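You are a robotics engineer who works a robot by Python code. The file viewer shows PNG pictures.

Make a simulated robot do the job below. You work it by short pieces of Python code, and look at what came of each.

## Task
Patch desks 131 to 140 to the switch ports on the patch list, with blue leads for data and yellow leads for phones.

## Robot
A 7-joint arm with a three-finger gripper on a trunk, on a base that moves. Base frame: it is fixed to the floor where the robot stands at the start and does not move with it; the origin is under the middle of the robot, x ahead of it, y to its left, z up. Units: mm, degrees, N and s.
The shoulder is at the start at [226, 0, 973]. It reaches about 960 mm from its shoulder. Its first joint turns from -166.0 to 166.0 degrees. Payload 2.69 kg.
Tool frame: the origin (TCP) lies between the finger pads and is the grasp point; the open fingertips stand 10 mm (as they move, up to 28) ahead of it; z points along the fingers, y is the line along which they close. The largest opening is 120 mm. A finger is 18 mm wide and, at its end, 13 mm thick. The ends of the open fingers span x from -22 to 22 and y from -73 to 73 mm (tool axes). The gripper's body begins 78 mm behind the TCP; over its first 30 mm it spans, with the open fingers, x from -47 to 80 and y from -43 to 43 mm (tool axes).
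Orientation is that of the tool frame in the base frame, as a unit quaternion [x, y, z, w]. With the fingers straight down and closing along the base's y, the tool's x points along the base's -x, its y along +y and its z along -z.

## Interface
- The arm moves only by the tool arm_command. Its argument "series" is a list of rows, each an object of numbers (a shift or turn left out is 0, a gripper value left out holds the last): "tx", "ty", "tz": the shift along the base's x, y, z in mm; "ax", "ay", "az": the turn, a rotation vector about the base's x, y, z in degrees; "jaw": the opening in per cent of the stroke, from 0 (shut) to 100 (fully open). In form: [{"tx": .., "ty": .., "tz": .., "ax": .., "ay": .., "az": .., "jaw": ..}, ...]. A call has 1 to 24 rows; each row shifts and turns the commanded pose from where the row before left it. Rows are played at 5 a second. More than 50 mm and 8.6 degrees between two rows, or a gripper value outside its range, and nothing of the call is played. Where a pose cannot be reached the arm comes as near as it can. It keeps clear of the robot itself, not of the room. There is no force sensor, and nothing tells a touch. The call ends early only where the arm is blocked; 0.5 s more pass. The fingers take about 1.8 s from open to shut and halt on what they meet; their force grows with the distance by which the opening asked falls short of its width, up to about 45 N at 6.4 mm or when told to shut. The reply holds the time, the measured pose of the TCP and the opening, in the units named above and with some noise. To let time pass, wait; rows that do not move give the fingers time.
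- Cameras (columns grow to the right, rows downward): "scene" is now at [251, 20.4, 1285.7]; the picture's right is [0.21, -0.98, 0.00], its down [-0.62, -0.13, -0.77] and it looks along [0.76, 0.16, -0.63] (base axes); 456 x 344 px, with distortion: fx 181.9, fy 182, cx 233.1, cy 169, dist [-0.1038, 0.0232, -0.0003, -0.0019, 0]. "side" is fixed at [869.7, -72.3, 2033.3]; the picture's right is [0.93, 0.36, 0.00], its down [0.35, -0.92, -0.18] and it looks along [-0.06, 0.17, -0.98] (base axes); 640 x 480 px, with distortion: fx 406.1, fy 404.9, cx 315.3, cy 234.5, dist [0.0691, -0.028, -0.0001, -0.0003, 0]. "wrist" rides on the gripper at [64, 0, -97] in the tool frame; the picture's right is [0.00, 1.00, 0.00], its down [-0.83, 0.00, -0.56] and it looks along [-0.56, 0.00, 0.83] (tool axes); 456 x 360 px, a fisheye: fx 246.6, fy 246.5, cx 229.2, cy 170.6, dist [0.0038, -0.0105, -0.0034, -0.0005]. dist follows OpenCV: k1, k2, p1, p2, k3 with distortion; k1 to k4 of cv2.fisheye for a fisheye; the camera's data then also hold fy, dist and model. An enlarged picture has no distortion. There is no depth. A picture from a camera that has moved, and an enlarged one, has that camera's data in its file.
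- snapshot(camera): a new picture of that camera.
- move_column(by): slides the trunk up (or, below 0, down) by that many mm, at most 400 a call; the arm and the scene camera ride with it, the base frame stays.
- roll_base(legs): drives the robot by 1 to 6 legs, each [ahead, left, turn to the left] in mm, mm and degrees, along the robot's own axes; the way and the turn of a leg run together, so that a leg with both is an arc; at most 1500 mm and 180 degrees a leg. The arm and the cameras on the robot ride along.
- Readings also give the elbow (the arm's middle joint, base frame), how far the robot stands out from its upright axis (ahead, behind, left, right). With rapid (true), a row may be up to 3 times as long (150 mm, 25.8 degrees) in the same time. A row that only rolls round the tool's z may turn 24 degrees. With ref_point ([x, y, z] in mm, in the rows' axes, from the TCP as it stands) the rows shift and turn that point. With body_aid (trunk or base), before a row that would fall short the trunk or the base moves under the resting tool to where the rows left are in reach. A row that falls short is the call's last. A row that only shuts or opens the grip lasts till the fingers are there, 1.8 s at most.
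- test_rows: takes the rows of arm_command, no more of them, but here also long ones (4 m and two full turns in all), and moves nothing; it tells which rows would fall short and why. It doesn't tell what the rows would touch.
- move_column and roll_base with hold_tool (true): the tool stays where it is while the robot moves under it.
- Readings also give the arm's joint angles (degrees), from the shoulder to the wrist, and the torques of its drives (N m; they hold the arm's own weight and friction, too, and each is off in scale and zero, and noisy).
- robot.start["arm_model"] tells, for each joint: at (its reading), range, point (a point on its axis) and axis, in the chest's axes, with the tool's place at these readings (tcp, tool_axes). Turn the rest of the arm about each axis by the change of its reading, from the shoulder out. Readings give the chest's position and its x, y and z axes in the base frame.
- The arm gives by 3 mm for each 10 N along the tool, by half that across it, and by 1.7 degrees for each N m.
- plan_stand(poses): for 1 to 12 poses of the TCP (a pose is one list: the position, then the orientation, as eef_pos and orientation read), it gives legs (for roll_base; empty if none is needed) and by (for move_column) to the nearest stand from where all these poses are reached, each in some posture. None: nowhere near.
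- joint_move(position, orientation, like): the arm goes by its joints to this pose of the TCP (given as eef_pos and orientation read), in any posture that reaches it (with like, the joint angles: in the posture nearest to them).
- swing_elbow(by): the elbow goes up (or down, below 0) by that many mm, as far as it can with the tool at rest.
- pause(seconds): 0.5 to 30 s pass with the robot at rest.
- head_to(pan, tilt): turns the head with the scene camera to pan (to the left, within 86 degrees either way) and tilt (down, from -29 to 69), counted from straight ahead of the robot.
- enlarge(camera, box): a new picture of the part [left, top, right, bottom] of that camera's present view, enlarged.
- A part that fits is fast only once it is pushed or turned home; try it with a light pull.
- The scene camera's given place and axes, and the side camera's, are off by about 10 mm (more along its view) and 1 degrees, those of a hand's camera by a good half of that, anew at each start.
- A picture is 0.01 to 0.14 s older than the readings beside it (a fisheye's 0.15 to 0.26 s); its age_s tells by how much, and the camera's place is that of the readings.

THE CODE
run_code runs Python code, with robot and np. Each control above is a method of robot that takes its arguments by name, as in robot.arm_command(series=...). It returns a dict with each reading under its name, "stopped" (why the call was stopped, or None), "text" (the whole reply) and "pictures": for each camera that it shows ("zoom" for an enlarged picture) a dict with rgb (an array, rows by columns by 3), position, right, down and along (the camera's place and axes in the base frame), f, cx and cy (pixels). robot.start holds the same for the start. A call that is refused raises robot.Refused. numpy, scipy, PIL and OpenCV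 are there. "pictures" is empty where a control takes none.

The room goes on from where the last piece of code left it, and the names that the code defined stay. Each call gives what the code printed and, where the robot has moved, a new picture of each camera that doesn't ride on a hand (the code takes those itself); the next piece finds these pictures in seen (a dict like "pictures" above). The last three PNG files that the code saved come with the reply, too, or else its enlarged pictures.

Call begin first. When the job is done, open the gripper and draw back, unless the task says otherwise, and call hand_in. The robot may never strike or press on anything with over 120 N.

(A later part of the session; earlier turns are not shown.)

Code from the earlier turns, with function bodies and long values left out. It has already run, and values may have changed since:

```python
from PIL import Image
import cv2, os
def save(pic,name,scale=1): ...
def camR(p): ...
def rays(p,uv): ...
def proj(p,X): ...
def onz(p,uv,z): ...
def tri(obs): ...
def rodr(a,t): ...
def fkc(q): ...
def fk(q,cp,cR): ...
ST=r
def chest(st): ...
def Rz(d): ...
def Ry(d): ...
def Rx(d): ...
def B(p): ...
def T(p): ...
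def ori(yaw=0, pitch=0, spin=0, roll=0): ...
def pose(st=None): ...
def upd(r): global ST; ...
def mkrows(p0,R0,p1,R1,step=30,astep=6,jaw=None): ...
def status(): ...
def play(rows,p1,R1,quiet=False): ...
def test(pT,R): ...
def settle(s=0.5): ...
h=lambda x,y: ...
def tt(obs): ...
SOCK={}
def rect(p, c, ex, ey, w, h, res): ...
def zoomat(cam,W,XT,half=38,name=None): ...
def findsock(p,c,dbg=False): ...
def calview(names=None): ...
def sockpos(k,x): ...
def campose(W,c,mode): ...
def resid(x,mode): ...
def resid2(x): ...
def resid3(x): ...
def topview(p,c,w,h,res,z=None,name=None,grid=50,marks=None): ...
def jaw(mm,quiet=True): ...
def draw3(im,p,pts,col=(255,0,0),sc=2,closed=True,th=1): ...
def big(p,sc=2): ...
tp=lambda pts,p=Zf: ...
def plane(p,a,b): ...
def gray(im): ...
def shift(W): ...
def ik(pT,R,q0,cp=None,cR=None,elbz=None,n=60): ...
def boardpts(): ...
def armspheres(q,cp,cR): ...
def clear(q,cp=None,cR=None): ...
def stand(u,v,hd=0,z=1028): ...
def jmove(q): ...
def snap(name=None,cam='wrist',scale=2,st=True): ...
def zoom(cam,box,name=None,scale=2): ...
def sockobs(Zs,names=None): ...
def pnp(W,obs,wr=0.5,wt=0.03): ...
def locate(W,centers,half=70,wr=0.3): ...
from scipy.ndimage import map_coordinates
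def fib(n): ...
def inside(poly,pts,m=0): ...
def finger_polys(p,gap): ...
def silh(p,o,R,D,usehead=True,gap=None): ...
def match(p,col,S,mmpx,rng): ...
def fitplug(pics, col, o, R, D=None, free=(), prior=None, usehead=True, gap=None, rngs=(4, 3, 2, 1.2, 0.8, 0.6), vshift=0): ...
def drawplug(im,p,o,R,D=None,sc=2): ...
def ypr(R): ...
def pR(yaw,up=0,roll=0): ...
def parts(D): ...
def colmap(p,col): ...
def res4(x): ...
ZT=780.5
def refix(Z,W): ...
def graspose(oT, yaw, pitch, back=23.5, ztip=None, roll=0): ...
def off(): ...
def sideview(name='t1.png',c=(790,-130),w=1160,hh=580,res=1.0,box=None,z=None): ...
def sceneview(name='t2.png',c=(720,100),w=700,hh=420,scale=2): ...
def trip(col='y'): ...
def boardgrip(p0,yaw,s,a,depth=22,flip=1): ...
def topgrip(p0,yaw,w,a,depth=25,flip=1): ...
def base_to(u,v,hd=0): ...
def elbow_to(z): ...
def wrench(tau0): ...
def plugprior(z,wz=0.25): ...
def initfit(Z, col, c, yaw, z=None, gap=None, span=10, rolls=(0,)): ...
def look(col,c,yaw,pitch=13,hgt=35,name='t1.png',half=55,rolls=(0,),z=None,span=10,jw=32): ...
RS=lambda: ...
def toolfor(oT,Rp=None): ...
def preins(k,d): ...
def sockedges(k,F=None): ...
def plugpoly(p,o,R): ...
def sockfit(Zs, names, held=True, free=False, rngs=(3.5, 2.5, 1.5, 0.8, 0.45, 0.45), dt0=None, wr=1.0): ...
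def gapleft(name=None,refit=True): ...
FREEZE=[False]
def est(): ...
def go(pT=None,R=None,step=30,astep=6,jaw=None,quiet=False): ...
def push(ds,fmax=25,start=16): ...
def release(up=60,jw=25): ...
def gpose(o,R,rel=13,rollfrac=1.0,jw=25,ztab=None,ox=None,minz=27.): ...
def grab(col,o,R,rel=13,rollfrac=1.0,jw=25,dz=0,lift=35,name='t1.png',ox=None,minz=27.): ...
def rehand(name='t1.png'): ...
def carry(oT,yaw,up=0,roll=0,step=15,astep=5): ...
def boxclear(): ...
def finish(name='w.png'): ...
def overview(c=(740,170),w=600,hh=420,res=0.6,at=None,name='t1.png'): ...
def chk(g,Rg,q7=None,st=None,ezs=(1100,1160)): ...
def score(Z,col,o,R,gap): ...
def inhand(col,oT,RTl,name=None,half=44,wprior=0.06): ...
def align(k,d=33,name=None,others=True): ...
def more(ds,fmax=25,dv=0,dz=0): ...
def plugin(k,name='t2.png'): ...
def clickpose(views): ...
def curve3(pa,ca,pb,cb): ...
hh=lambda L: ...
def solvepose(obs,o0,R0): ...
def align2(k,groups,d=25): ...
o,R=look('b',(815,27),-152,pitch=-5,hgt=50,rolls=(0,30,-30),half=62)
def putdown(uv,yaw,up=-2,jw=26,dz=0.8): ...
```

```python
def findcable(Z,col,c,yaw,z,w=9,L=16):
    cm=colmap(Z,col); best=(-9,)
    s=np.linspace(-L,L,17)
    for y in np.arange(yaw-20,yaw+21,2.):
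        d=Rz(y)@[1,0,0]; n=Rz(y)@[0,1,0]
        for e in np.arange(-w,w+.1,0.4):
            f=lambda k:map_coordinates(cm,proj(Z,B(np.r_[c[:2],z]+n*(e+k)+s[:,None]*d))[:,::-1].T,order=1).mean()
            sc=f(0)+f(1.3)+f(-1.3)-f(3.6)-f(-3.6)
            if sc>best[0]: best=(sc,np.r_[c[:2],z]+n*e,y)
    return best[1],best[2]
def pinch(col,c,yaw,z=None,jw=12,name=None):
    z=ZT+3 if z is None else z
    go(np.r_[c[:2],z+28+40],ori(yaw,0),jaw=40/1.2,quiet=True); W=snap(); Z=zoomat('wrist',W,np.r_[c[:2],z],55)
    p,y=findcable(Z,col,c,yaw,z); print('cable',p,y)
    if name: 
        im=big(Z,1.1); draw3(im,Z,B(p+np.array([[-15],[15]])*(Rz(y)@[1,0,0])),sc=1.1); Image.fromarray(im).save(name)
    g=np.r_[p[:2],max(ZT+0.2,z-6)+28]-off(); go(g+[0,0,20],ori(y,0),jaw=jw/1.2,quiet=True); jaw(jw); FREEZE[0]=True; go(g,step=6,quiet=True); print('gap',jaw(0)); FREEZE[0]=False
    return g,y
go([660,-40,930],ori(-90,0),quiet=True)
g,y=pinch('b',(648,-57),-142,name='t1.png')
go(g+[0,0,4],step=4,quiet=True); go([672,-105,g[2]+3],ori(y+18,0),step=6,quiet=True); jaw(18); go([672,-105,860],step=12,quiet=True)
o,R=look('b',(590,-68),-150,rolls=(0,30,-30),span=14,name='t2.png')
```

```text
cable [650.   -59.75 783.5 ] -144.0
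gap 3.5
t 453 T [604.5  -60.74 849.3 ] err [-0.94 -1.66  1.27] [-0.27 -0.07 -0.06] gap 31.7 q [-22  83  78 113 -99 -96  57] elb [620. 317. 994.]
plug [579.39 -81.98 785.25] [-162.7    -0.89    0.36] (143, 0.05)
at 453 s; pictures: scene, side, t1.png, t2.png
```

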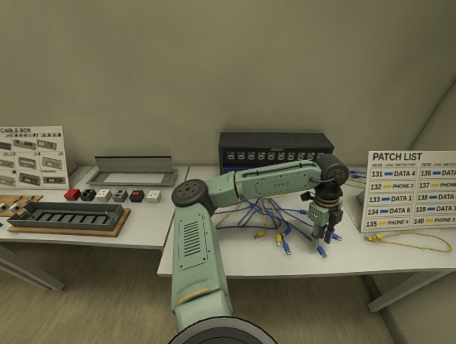

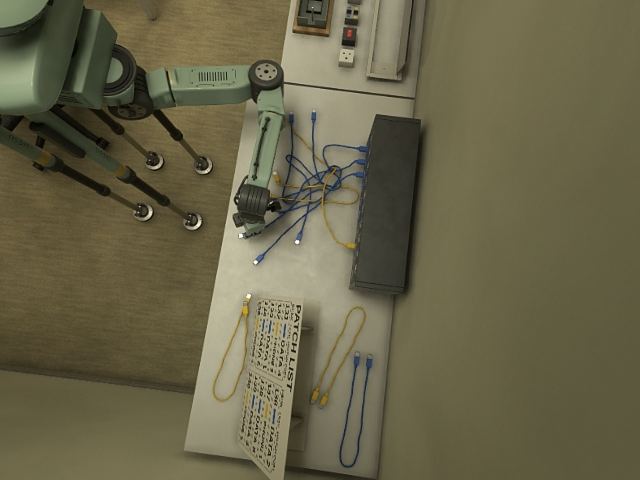

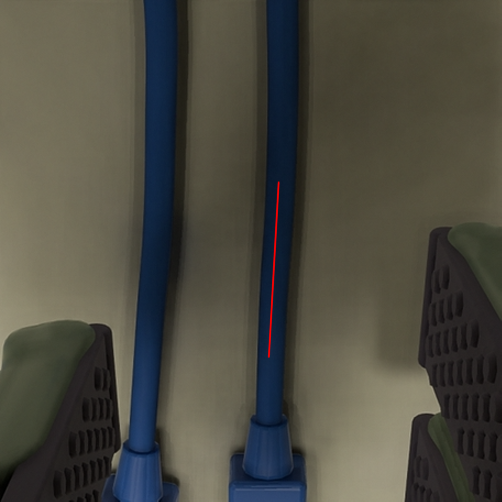

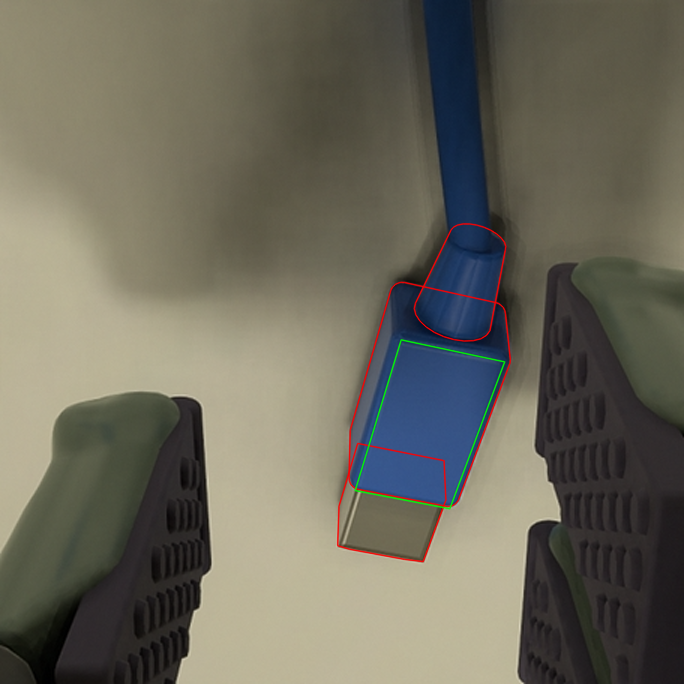

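```python
elbow_to(1110)
grab('b',o,R,rel=14,rollfrac=0,lift=45)
carry([660,-70,880],-125); carry([745,-40,900],-75); carry([830,30,885],-25); carry([870,60,865],0); status(); W=snap('w.png',1.5)
```

```text
low -1.4 grip [-22.73   0.6   32.5 ]
down force [-1.5  0.3 -1.2] gap 14.9
inhand [-23.46   0.65  34.75] score [np.float64(0.57), np.float64(0.57), np.float64(0.57), np.float64(0.52), np.float64(0.51)] (111, 0.074) gap 14.9
rel [ 0.   15.43 -0.09]
t 469 T [839.65  58.1  891.7 ] err [ 0.08 -2.5   0.16] [ 0.    0.04 -0.21] gap 14.9 q [-31 109  94  96 -94 -77 -65] elb [ 582.  365. 1146.]
Traceback (most recent call last):
  File "code93", line 4, in <module>
    carry([660,-70,880],-125); carry([745,-40,900],-75); carry([830,30,885],-25); carry([870,60,865],0); status(); W=snap('w.png',1.5)
                                                                                                                     ~~~~^^^^^^^^^^^^^
  File "code27", line 13, in snap
    r=robot.snapshot(camera=cam); p=dict(r['pictures'][cam]); p['tcp'],p['tR']=est()
Refused: no such camera
at 469 s; pictures: scene, side, t1.png
```

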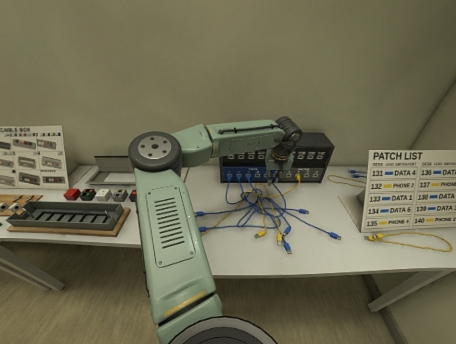

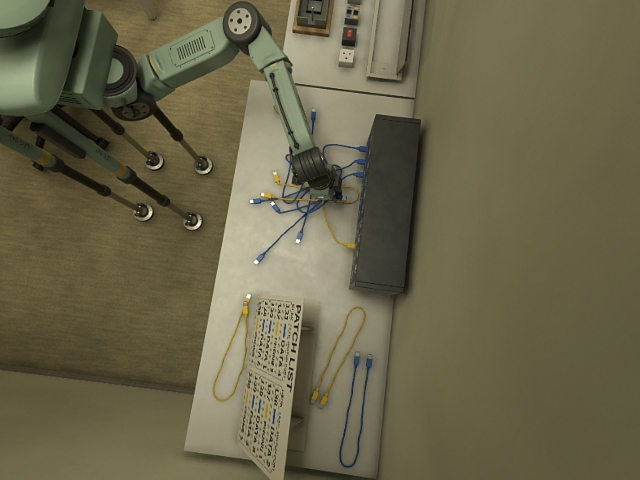

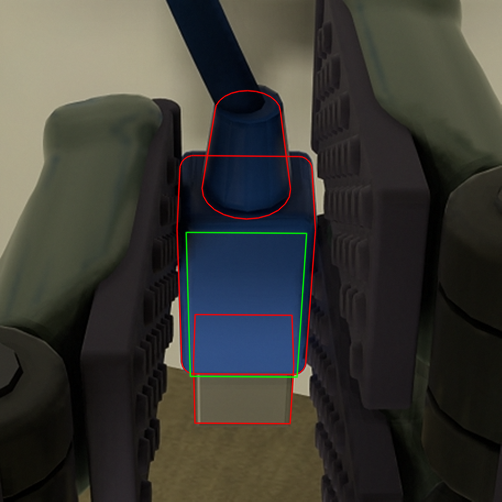

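```python
def colmap(p,col):
    k='cl2'+col
    if k not in p:
        im=cv2.GaussianBlur(np.asarray(p['rgb']).astype(np.float32),(0,0),0.6)
        c=(im[...,2]-0.96*im[...,0]) if col=='b' else (im[...,0]-1.3*im[...,2])
        p[k]=c/(130 if col=='b' else 250); p['g']=im.mean(2)/150
    return p[k]
carry([850,60,875],0); rehand('t1.png')
gp=plugin('D5')
if gp<0.6: finish()
```

```text
inhand [-23.14   0.35  34.08] score [np.float64(0.68), np.float64(0.68), np.float64(0.68), np.float64(0.68), np.float64(0.56)] (112, 0.056) gap 14.9
rel [-1.37 12.57 -1.01]
box/finger beyond face (np.float64(-1.5), np.float64(-2.6))
{'board': 266, 'rack': 33, 'table': 121, 'wall': 183}
plug in hand moved [-0.07 -0.04  0.06] [ 0.02 -0.06 -0.13] (102, 0.065)
cam corr [ 0.57 -0.1  -1.  ] [-0.16 -0.33  0.08] ({'D5': 72, 'P1': 63}, 0.052)
plug vs socket [-32.04  -0.23  -0.34] ypr [-0.12  0.11  0.28] tilt 0.0
F -11:[ 2  0 -1] -8:[3 1 0] -4:[6 1 0] -1:[12  0  0] 1.5:[8 1 1] 3.5:[13  1  1] gap 14.9
gap left -0.2 slip [ 0.1 -0.   0.3] [-0.   1.6  0.5]
F 0:[3 2 1] -2:[-2  3  1] gap 14.9
gap left 0.5 slip [0. 0. 0.] [0. 0. 0.]
D5 done
at 488 s; pictures: scene, side, t1.png, t3.png, t2.png
```

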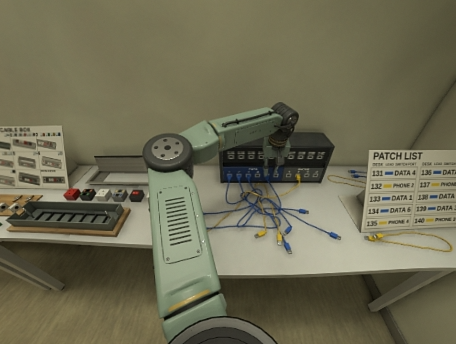

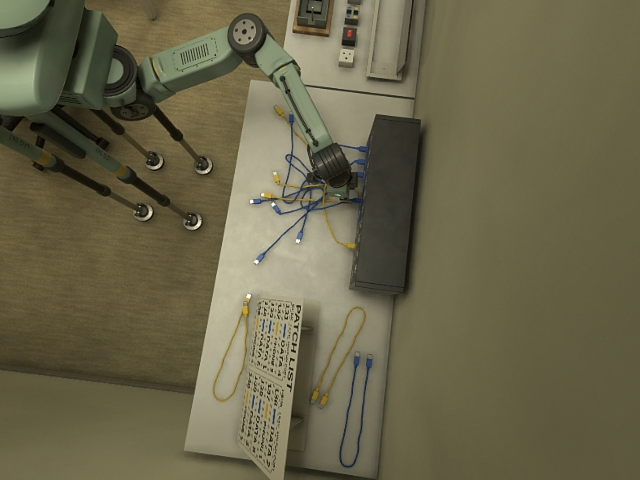

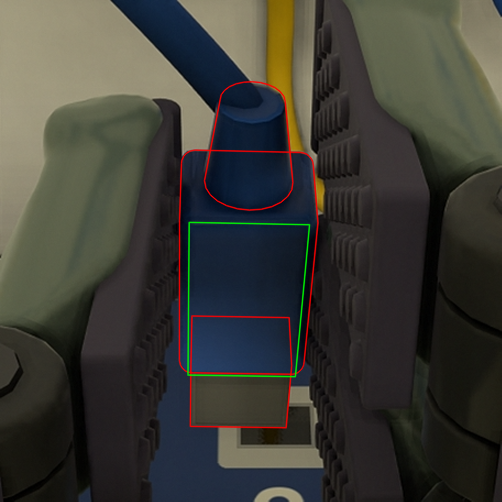

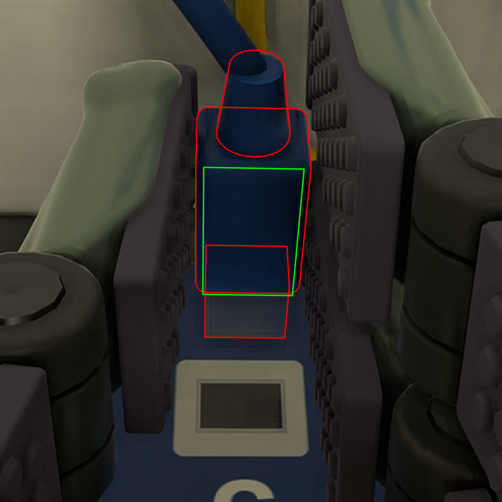

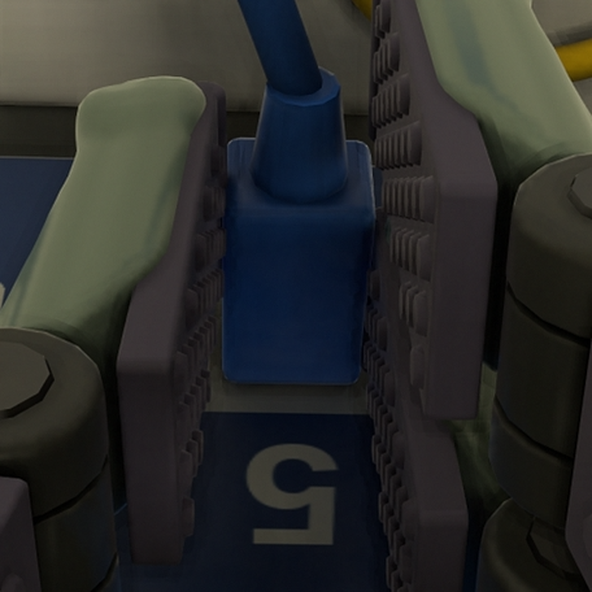

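```python
go([820,60,980],quiet=True); W=overview(c=(750,60),w=340,hh=360,res=0.42,at=[745,60,960])
```

```text
at 491 s; pictures: scene, side, t1.png
```

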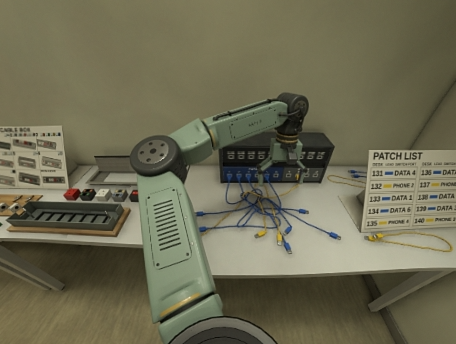

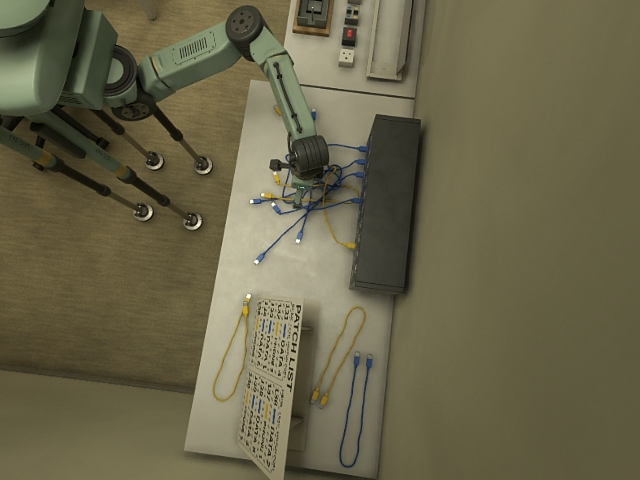

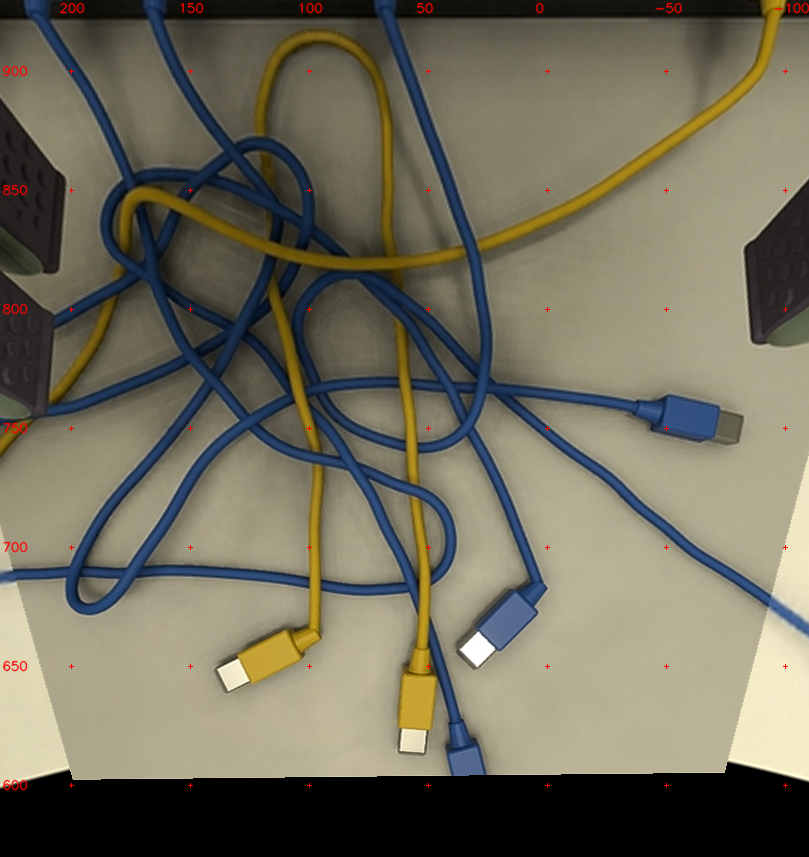

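```python
go([700,20,940],ori(-110,0),jaw=27,quiet=True); go([690,10,900],ori(-215,5),quiet=True)
o,R=look('b',(670,18),-222,rolls=(0,),span=10,hgt=45)
```

```text
t 500 T [683.08   3.2  859.1 ] err [-0.17 -2.87  1.07] [ 0.19 -0.05 -0.24] gap 32.3 q [ -21   98   89  100 -105 -100  143] elb [ 618.  314. 1085.]
plug [660.48  25.67 784.12] [134.94  -1.01  -0.05] (140, 0.047)
at 500 s; pictures: scene, side, t1.png
```

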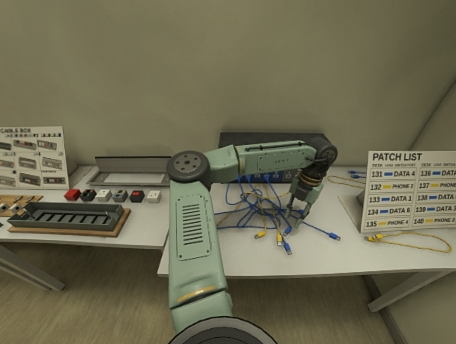

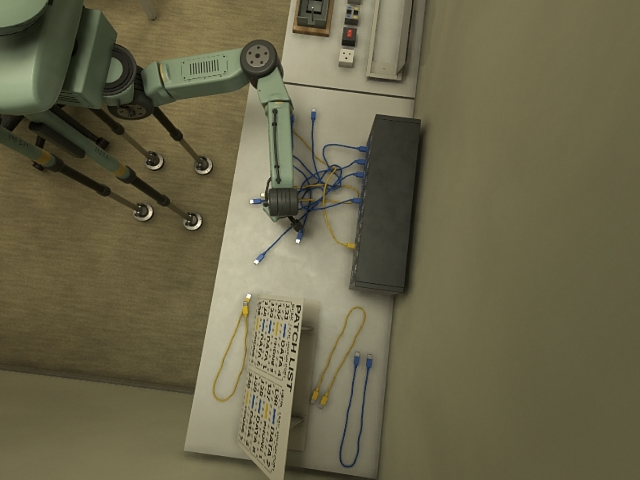

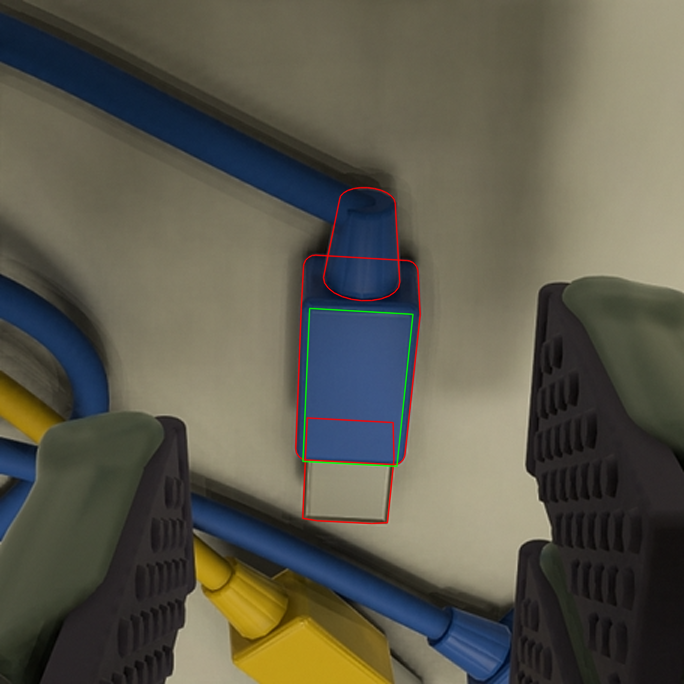

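```python
grab('b',o,R,rel=14,rollfrac=0,lift=40)
carry([690,-5,860],-170); carry([750,-20,885],-105); carry([810,0,885],-45); carry([850,20,875],0); status(); Z=sceneview('t2.png',(760,90),560,330,1.6); W=snap('w.png',scale=1.5)
```

```text
low -2.5 grip [-22.63   0.6   32.9 ]
down force [ 0.1 -0.7 -3.7] gap 14.9
inhand [-22.34   0.5   34.19] score [np.float64(0.61), np.float64(0.61), np.float64(0.61), np.float64(0.61), np.float64(0.61)] (118, 0.067) gap 14.9
rel [-0.92 12.42  0.22]
t 517 T [820.95  18.22 902.6 ] err [ 0.97 -3.64 -1.03] [-0.12  0.1  -0.52] gap 14.9 q [-26 109  94  94 -98 -80 -68] elb [ 598.  335. 1153.]
at 517 s; pictures: scene, side, t1.png, t2.png, w.png
```

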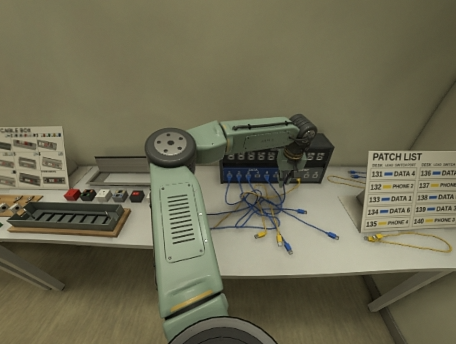

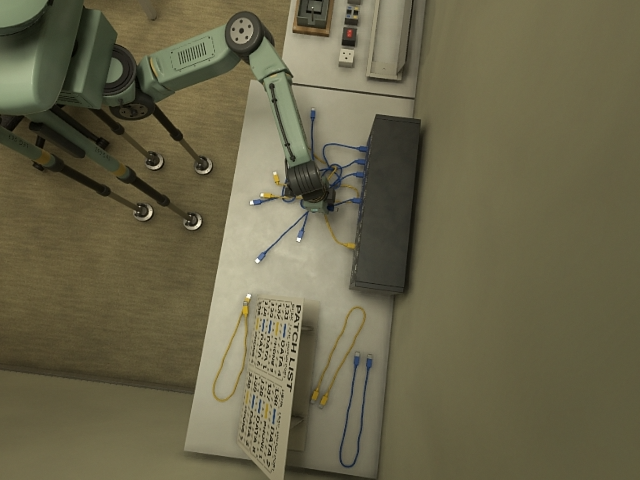

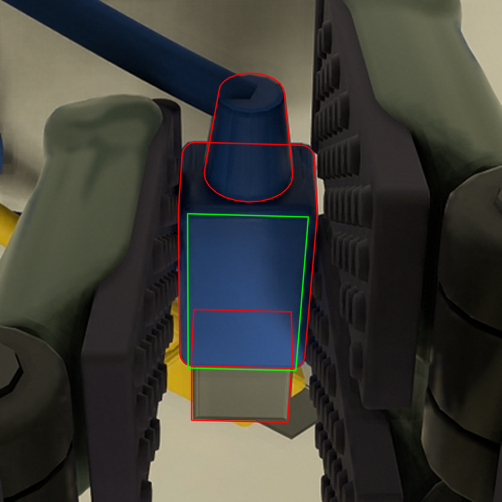

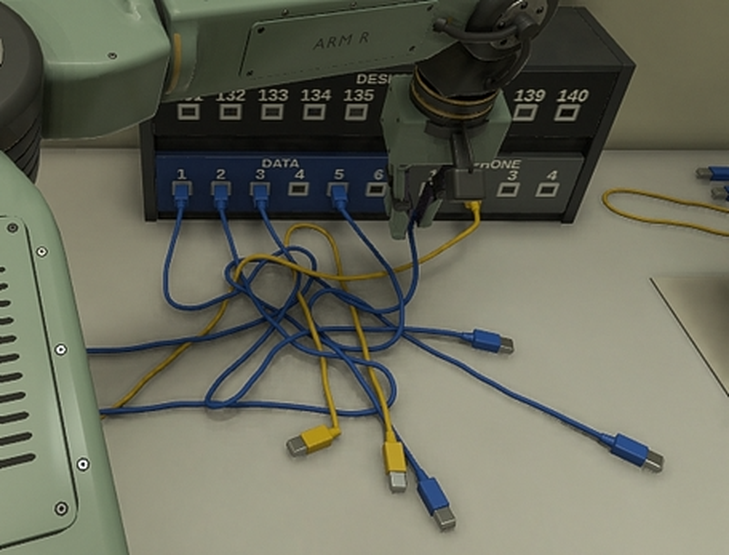

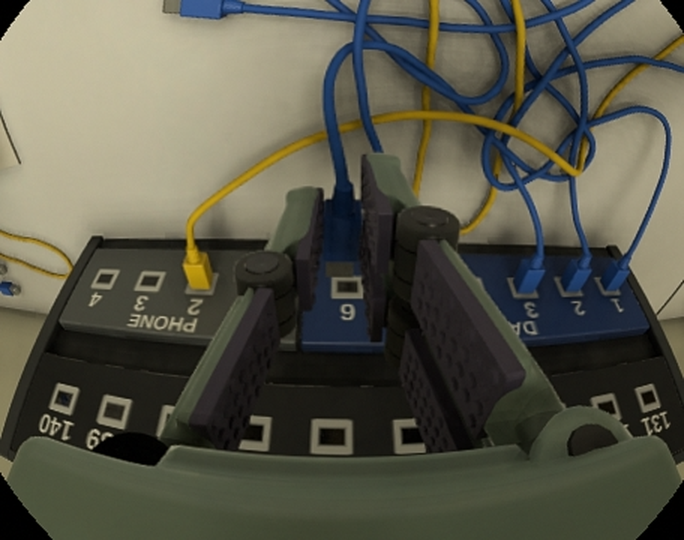

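```python
def plugin(k,name='t2.png'):
    print('box/finger beyond face',boxclear())
    g,Rg=preins(k,35); go(g-off()+[0,0,12],Rg,step=15,astep=5,quiet=True); print(clear(ST['joint angles']))
    if not align(k,name='al.png'): print('CHECK'); return 99
    F=push([-11,-8,-4,-1,1.5,3.5],fmax=17); gp=gapleft('gl.png')
    a=Image.open('al.png').convert('RGB'); b=Image.open('gl.png').convert('RGB'); os.remove('al.png'); os.remove('gl.png')
    a=a.crop((130,20,370,500)); b=b.crop((170,40,430,560)).resize((240,480)); c=Image.new('RGB',(480,480)); c.paste(a,(0,0)); c.paste(b,(240,0)); c.save(name)
    return gp
gp=plugin('D6')
if gp<0.6: finish()
```

```text
box/finger beyond face (np.float64(-0.6), np.float64(-1.8))
{'board': 231, 'rack': 30, 'table': 119, 'wall': 180}
plug in hand moved [-0.38 -0.13  0.24] [-0.56  0.19 -0.49] (92, 0.062)
cam corr [1.59 0.29 0.65] [-0.05  0.04  0.07] ({'D6': 72, 'P3': 65}, 0.059)
plug vs socket [-31.89  -0.24   0.56] ypr [-0.83  0.05 -0.61] tilt 0.7
F -11:[1 1 0] -8:[3 1 0] -4:[4 1 1] -1:[9 0 0] 1.5:[8 1 2] 3.5:[9 1 1] gap 14.9
gap left -0.1 slip [-0.1 -0.   0.1] [0.1 0.1 0.4]
F 0:[0 3 1] -2:[-6  4  1] gap 14.9
gap left 0.0 slip [0. 0. 0.] [0. 0. 0.]
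D6 done
at 535 s; pictures: scene, side, t2.png
```

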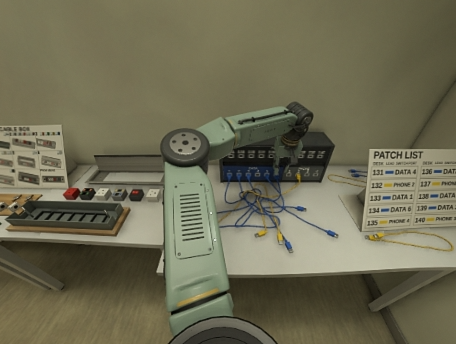

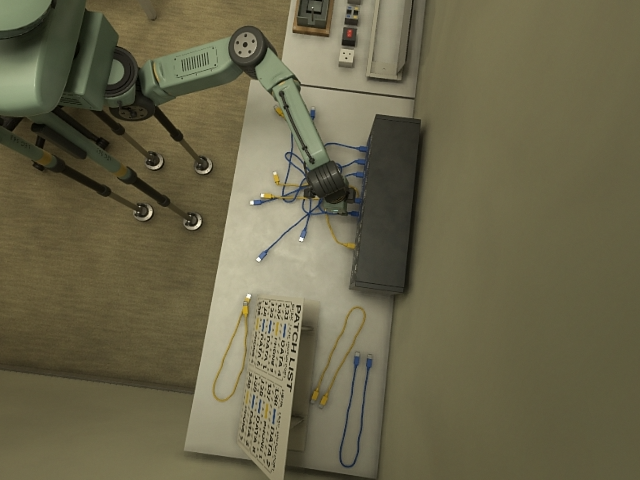

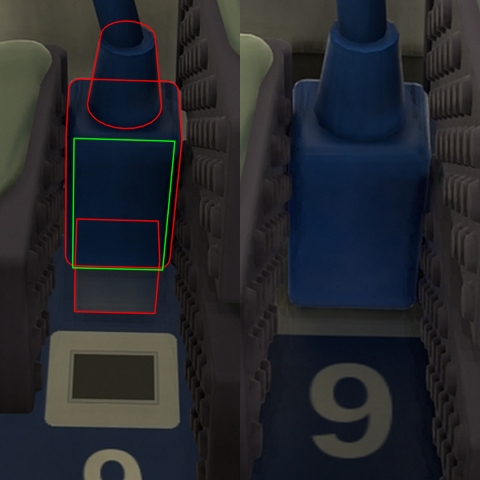

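```python
go([820,40,980],quiet=True); W=overview(c=(740,50),w=340,hh=360,res=0.5,at=[720,50,950])
```

```text
at 538 s; pictures: scene, side, t1.png
```

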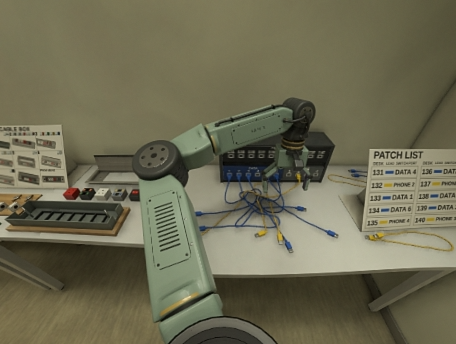

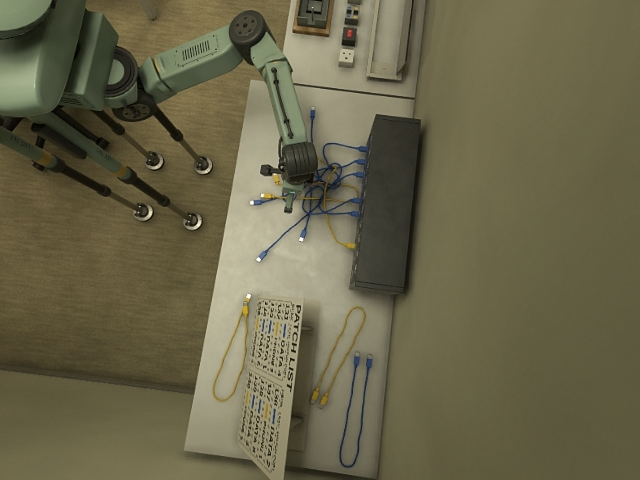

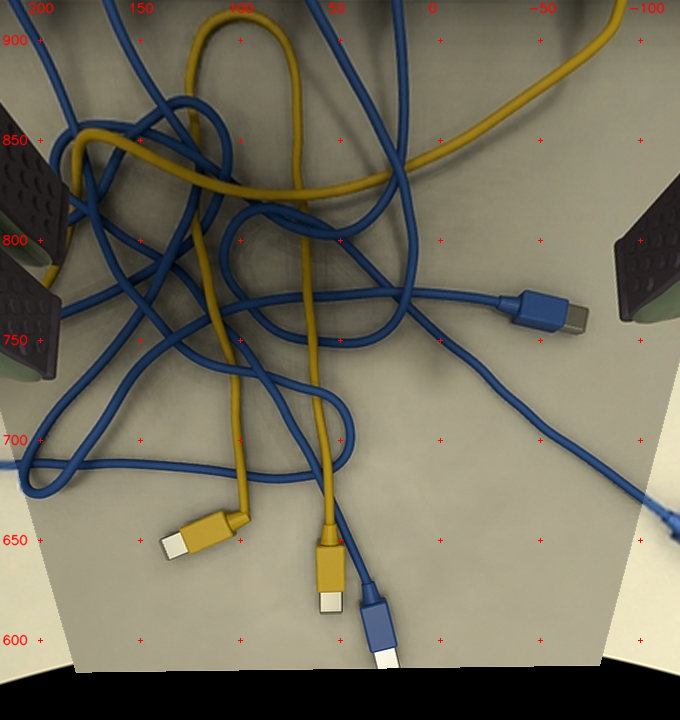

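```python
go([650,30,930],ori(-90,0),jaw=27,quiet=True)
o,R=look('b',(608,31),-168,pitch=0,rolls=(0,30,-30),span=8,hgt=35,name='t1.png')
a=Image.open('t1.png').resize((450,450)); a.save('t1.png')
if abs(ypr(R)[2])<20:
    grab('b',o,R,rel=2,rollfrac=0,ox=-5,minz=20,lift=6,name=None,jw=21)
    putdown((603,-25),-148,jw=24)
    o,R=look('y',(636,55),180,rolls=(0,30,-30),span=14,hgt=40,name='t2.png')
```

```text
t 545 T [622.42  30.99 844.8 ] err [ 2.98 -2.44  1.  ] [-0.   -0.11 -0.6 ] gap 32.0 q [-33  91  81 124 -96 -97  77] elb [ 593.  388. 1032.]
plug [595.49  27.44 783.01] [-166.38   -5.71    0.06] (137, 0.057)
low -3.5 grip [-5.   0.6 24.7]
down force [-2.6  0.1 -0.8] gap 14.9
inhand [-5.06  0.93 26.5 ] score [np.float64(0.69), np.float64(0.69), np.float64(0.69), np.float64(0.68), np.float64(0.51)] (113, 0.065) gap 14.9
rel [1.42 3.34 0.44]
t 556 T [656.15  53.48 854.2 ] err [ 2.32 -1.52  1.17] [-0.57  0.36 -0.3 ] gap 31.4 q [ -34   89   83  110 -105 -100  102] elb [ 590.  392. 1037.]
plug [621.7   42.42 786.6 ] [154.25  24.5   11.87] (1, 0.0)
at 556 s; pictures: scene, side, t1.png, t2.png
```

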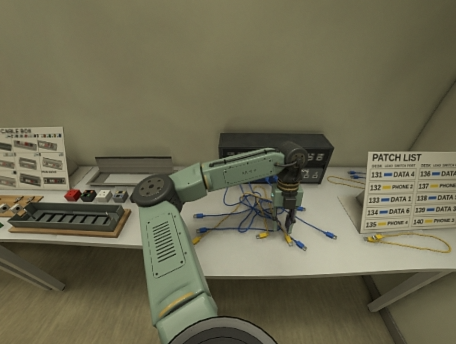

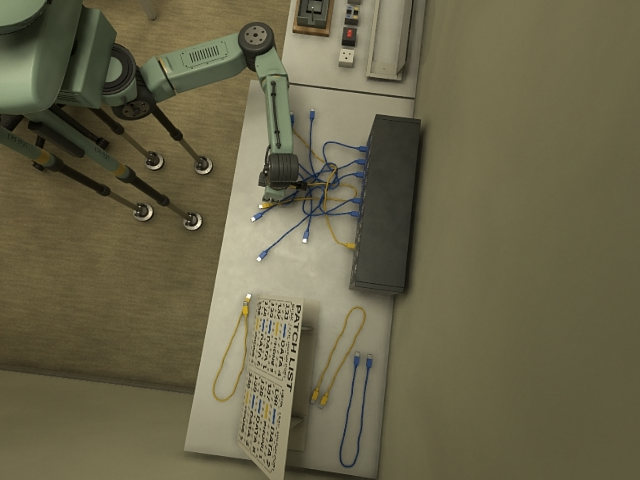

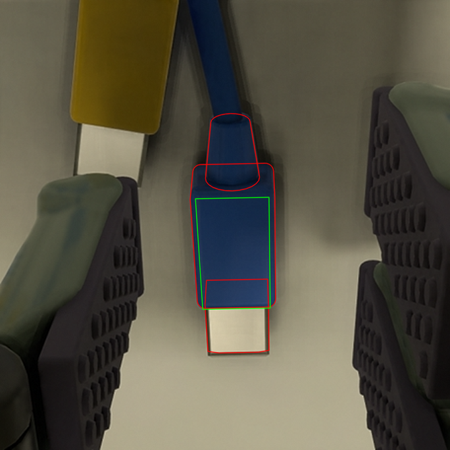

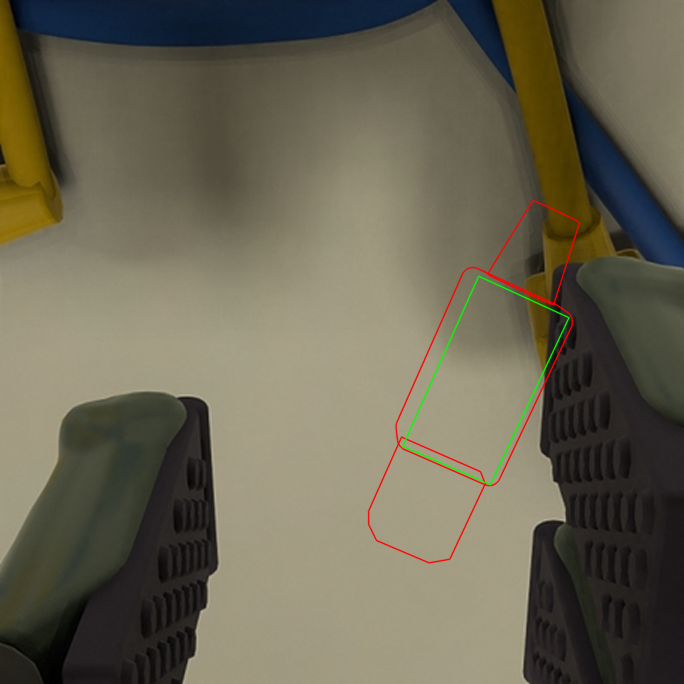

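```python
def local(c,yaw,name='t1.png',w=170,hh=170,res=0.3,hgt=890):
    d=Rz(yaw)@[1,0,0]; go(np.r_[c[:2],hgt]+d*25,ori(yaw,0),jaw=80,quiet=True); W=snap(); Z=zoomat('wrist',W,np.r_[c[:2],ZT+6],85); topview(Z,c,w,hh,res,name=name,grid=20); return Z
Z=local((645,40),-175)
```

```text
at 558 s; pictures: scene, side, t1.png
```

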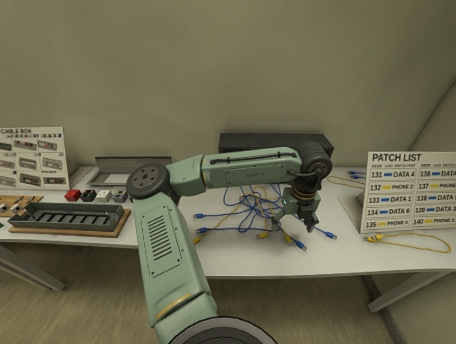

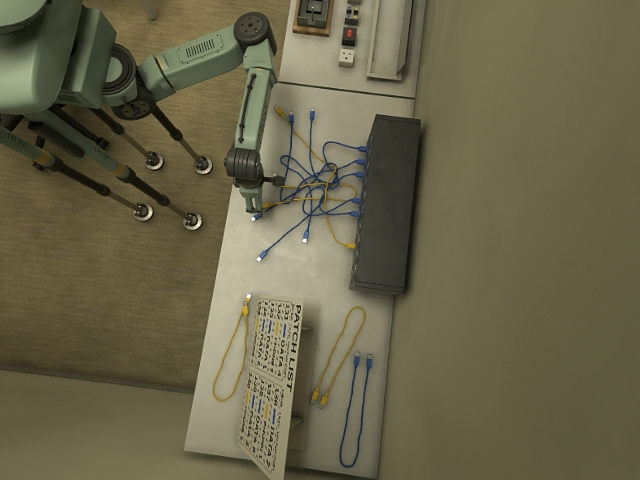

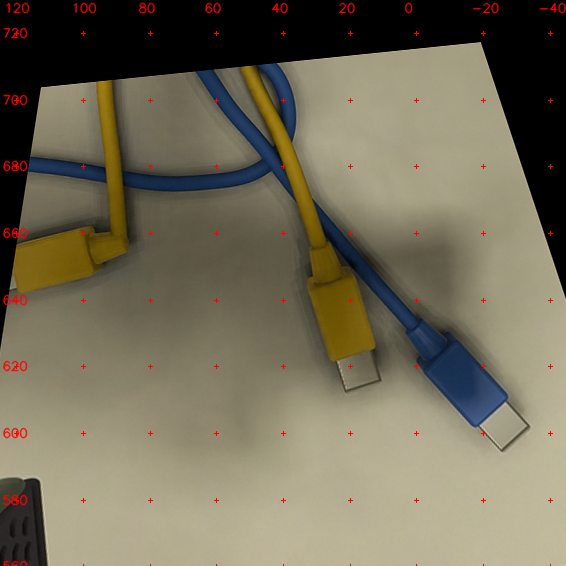

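```python
for nm,(oT,yaw,q7) in dict(F=([970,-388,786],90,-140),Y4=([887,-535,786],-107,40)).items():
    g,Rg=graspose(oT,yaw,13); print(nm)
    for st in ((130,-50),(130,-200),(130,-330),(180,-50)): chk(g,Rg,q7,st,ezs=(1190,))
```

```text
F
(130, -50) 1190 [  37  110  189   34 -177  -74 -125] err 41.5 margin -42 {'board': 8, 'rack': 175, 'table': 92, 'wall': 70}
(130, -200) 1190 [  24  119  180   56 -167  -68 -119] err 1.9 margin -33 {'board': 21, 'rack': 190, 'table': 66, 'wall': 62}
(130, -330) 1190 [  -8  119  142   70 -131  -69 -128] err 0.0 margin 5 {'board': 31, 'rack': 191, 'table': 65, 'wall': 59}
(180, -50) 1190 [  39  115  186   45 -175  -72 -128] err 27.2 margin -39 {'board': 26, 'rack': 176, 'table': 87, 'wall': 59}
Y4
(130, -50) 1190 [  38  117  184   51 -199  -60   79] err 14.9 margin -37 {'board': 8, 'rack': 191, 'table': 80, 'wall': 124}
(130, -200) 1190 [  -2  119  134   76 -147  -55   63] err 0.0 margin 5 {'board': 15, 'rack': 170, 'table': 65, 'wall': 118}
(130, -330) 1190 [ -23  118  123   87 -137  -57   66] err 0.0 margin 6 {'board': 12, 'rack': 177, 'table': 65, 'wall': 118}
(180, -50) 1190 [  26  120  155   64 -169  -54   63] err 0.0 margin -8 {'board': 16, 'rack': 165, 'table': 65, 'wall': 118}
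at 558 s; pictures: none, as the robot has not moved
```

```python
g,Rg=graspose([618,-288,790],97,13)
for st in ((45,-330),(45,-200),(130,-330),(45,100)): chk(g,Rg,-150,st,ezs=(1170,))
g,Rg=graspose(SOCK['P4'],0,13,ztip=820)
for st in ((45,-330),(45,-200),(130,-330)): chk(g,Rg,-40,st,ezs=(1150,))
```

```text
(45, -330) 1170 [ -58  112  100  132  -98  -81 -168] err 0.0 margin 4 {'board': 36, 'rack': 285, 'table': 65, 'wall': 281}
(45, -200) 1170 [ -35  113  102  125 -103  -81 -182] err 0.0 margin -10 {'board': 36, 'rack': 285, 'table': 65, 'wall': 281}
(130, -330) 1170 [ -64  112   96  147  -97  -81 -177] err 0.0 margin -5 {'board': 36, 'rack': 285, 'table': 65, 'wall': 281}
(45, 100) 1170 [  18  114  120   82 -122  -79 -184] err 0.0 margin -12 {'board': 36, 'rack': 282, 'table': 65, 'wall': 281}
(45, -330) 1150 [ -53  110  109   78 -110  -64  -20] err 0.0 margin 14 {'board': 63, 'rack': -4, 'table': 104, 'wall': 146}
(45, -200) 1150 [ -44  110  106   84 -104  -66  -37] err 0.0 margin 14 {'board': 63, 'rack': -4, 'table': 104, 'wall': 146}
(130, -330) 1150 [ -67  109  101   99 -101  -66  -29] err 0.0 margin 15 {'board': 63, 'rack': -4, 'table': 104, 'wall': 146}
at 558 s; pictures: none, as the robot has not moved
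```

```python
go([640,200,1050],ori(-70,5),jaw=27,quiet=True); go([680,330,1130],ori(20,15),quiet=True)
base_to(130,-330)
go([900,-330,1110],ori(75,13),quiet=True); go([968,-415,1050],ori(90,13),quiet=True); elbow_to(1260); status(); print(clear(ST['joint angles']))
for z in (980,930,890):
    go([968,-420,z],quiet=True); elbow_to(1260); c=clear(ST['joint angles']); status(); print(c)
    if c['board']<45: break
```

```text
base [ 132.53 -328.75] -0.1999999999999993
t 570 T [ 767.7  -222.38 1130.2 ] err [0. 0. 0.] [0. 0. 0.] gap 32.3 q [ -76  115   55  106 -113 -106  -61] elb [ 465.  -32. 1202.]
t 576 T [ 967.3  -414.54 1048.7 ] err [-0.7   0.46 -1.3 ] [ 0.18  0.22 -0.26] gap 32.3 q [ -15  124  109   55 -117 -103 -124] elb [ 664. -281. 1223.]
{'board': 142, 'rack': 225, 'table': 256, 'wall': 61}
t 578 T [ 968.24 -419.28  979.7 ] err [ 0.24  0.72 -0.3 ] [ 0.27  0.29 -0.25] gap 32.3 q [ -16  123  116   63 -120  -94 -128] elb [ 667. -275. 1216.]
{'board': 121, 'rack': 201, 'table': 231, 'wall': 60}
t 580 T [ 968.61 -418.13  929.6 ] err [ 0.61  1.87 -0.4 ] [ 0.18  0.22 -0.26] gap 32.3 q [ -15  123  124   67 -124  -86 -128] elb [ 667. -279. 1210.]
{'board': 99, 'rack': 193, 'table': 181, 'wall': 59}
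t 582 T [ 967.1  -419.32  890.3 ] err [-0.9   0.68  0.3 ] [ 0.34  0.2  -0.26] gap 32.3 q [ -14  122  128   70 -125  -81 -129] elb [ 674. -279. 1206.]
{'board': 75, 'rack': 192, 'table': 143, 'wall': 61}
at 582 s; pictures: scene, side
```

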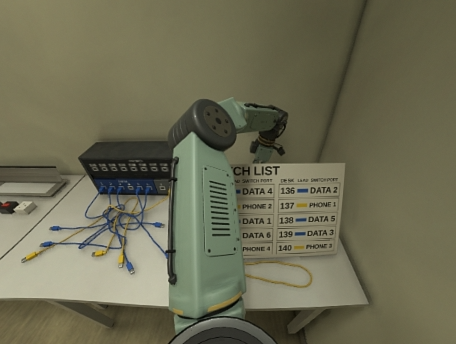

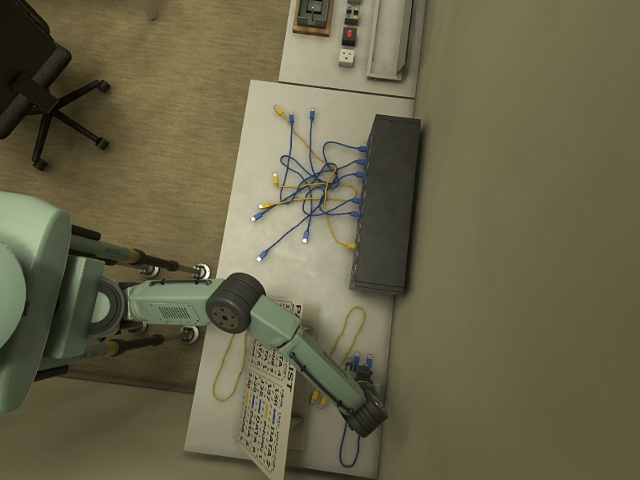

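```python
o,R=look('b',(970,-403),90,span=14,hgt=35,name='t1.png'); elbow_to(1260); status(); print(clear(ST['joint angles']))
Image.open('t1.png').resize((450,450)).save('t1.png')
g,Rg,ot=gpose(o,R,13.5,0); q,e,m=ik(g,Rg,ST['joint angles']); print(q.round(),clear(q))
```

```text
t 582 T [ 969.58 -419.69  847.5 ] err [-0.42  1.13 -0.53] [ 0.27  0.29 -0.25] gap 32.3 q [ -16  116  123   70 -118  -80 -133] elb [ 689. -272. 1172.]
plug [ 973.44 -394.95  783.31] [88.06 -0.99 -0.4 ] (139, 0.045)
t 584 T [ 969.77 -419.33  848.  ] err [-0.23  1.5  -0.03] [ 0.16  0.06 -0.28] gap 32.3 q [  -9  123  140   70 -132  -73 -127] elb [ 679. -303. 1205.]
{'board': 53, 'rack': 193, 'table': 100, 'wall': 59}
[  -8.  119.  140.   70. -130.  -70. -127.] {'board': 30, 'rack': 192, 'table': 64, 'wall': 58}
at 584 s; pictures: scene, side, t1.png
```

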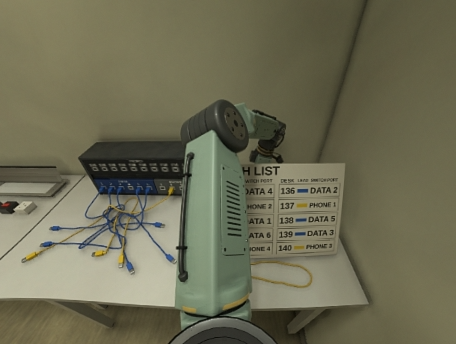

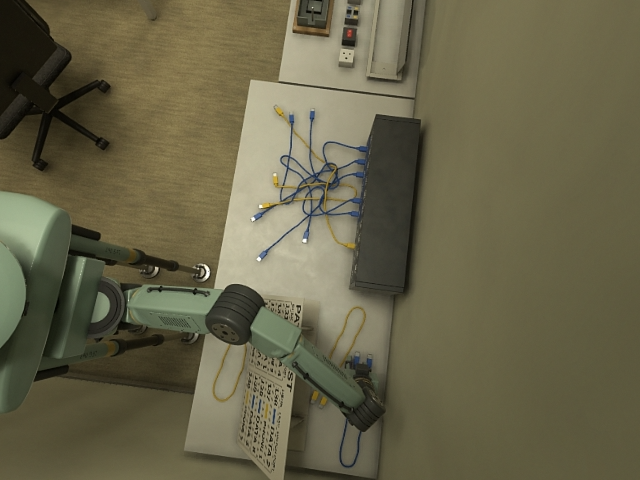

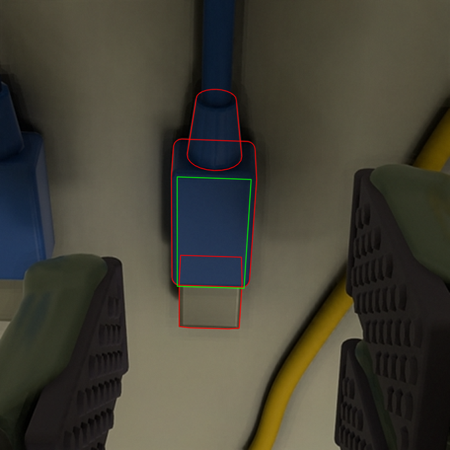

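```python
grab('b',o,R,rel=13.5,rollfrac=0,lift=60,name='t1.png'); Image.open('t1.png').crop((120,20,380,480)).save('t1.png')
go([965,-420,1080],step=20,quiet=True); print(clear(ST['joint angles']))
print(test([930,-380,1250],ori(30,45)))
go([930,-380,1250],ori(30,45),step=15,astep=4); print(clear(ST['joint angles']))
go([920,-330,1430],ori(0,75),step=12,astep=4); print(clear(ST['joint angles'])); settle(2)
```

```text
low -3.3 grip [-22.63   0.6   33.1 ]
down force [-0.2 -0.4 -2.8] gap 14.6
inhand [-22.76   0.74  33.53] score [np.float64(0.7), np.float64(0.7), np.float64(0.7), np.float64(0.7), np.float64(0.7)] (110, 0.057) gap 14.6
rel [-0.03 12.28 -0.38]
{'board': 146, 'rack': 243, 'table': 252, 'wall': 64}
every row is in reach
t 597 T [ 931.  -378.8 1250.2] err [1.  1.2 0.2] [ 0.26  0.12 -0.01] gap 14.6 q [ -34  124   65   82  -75 -110  -73] elb [ 621. -191. 1243.]
{'board': 209, 'rack': 324, 'table': 265, 'wall': 147}
t 600 T [ 920.68 -328.21 1431.5 ] err [0.68 1.79 1.5 ] [ 0.23 -0.38  0.04] gap 14.6 q [-45 115  36  88 -58 -90 -39] elb [ 599. -124. 1205.]
{'board': 221, 'rack': 319, 'table': 257, 'wall': 187}
at 602 s; pictures: scene, side, t1.png
```

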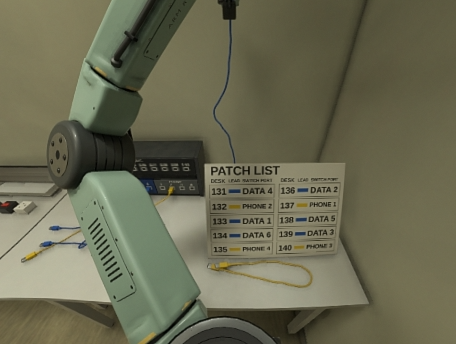

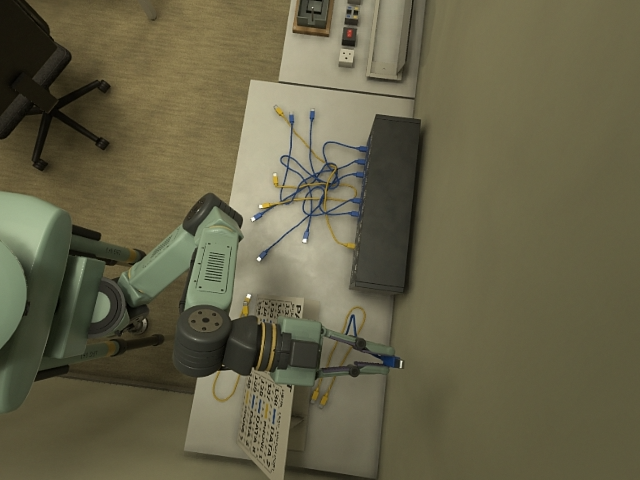

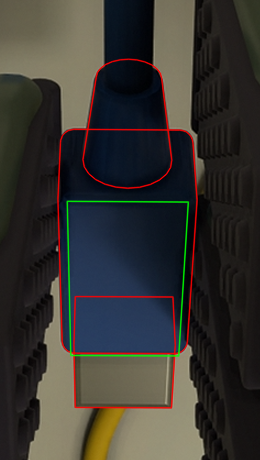

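```python
go([858,-290,1455],step=8,quiet=True); go([850,-170,1455],step=8,quiet=True); settle(1)
base_to(70,230); settle(2)
go([835,385,1440],step=8); settle(3); sideview('t1.png',(800,300),300,300,0.7); Z=zoom('scene',[150,60,300,260],'t2.png',1.3)
```

```text
base [ 70.61 220.91] -0.1999999999999993
t 616 T [ 787.03  386.39 1454.7 ] err [0. 0. 0.] [0. 0. 0.] gap 14.6 q [-57 109  20  86 -65 -94 -23] elb [ 483.  497. 1178.]
t 620 T [ 834.07  384.19 1440.9 ] err [-0.93 -0.81  0.9 ] [0. 0. 0.] gap 14.6 q [-54 108  24  83 -62 -90 -21] elb [ 502.  486. 1170.]
at 623 s; pictures: scene, side, t1.png, t2.png
```

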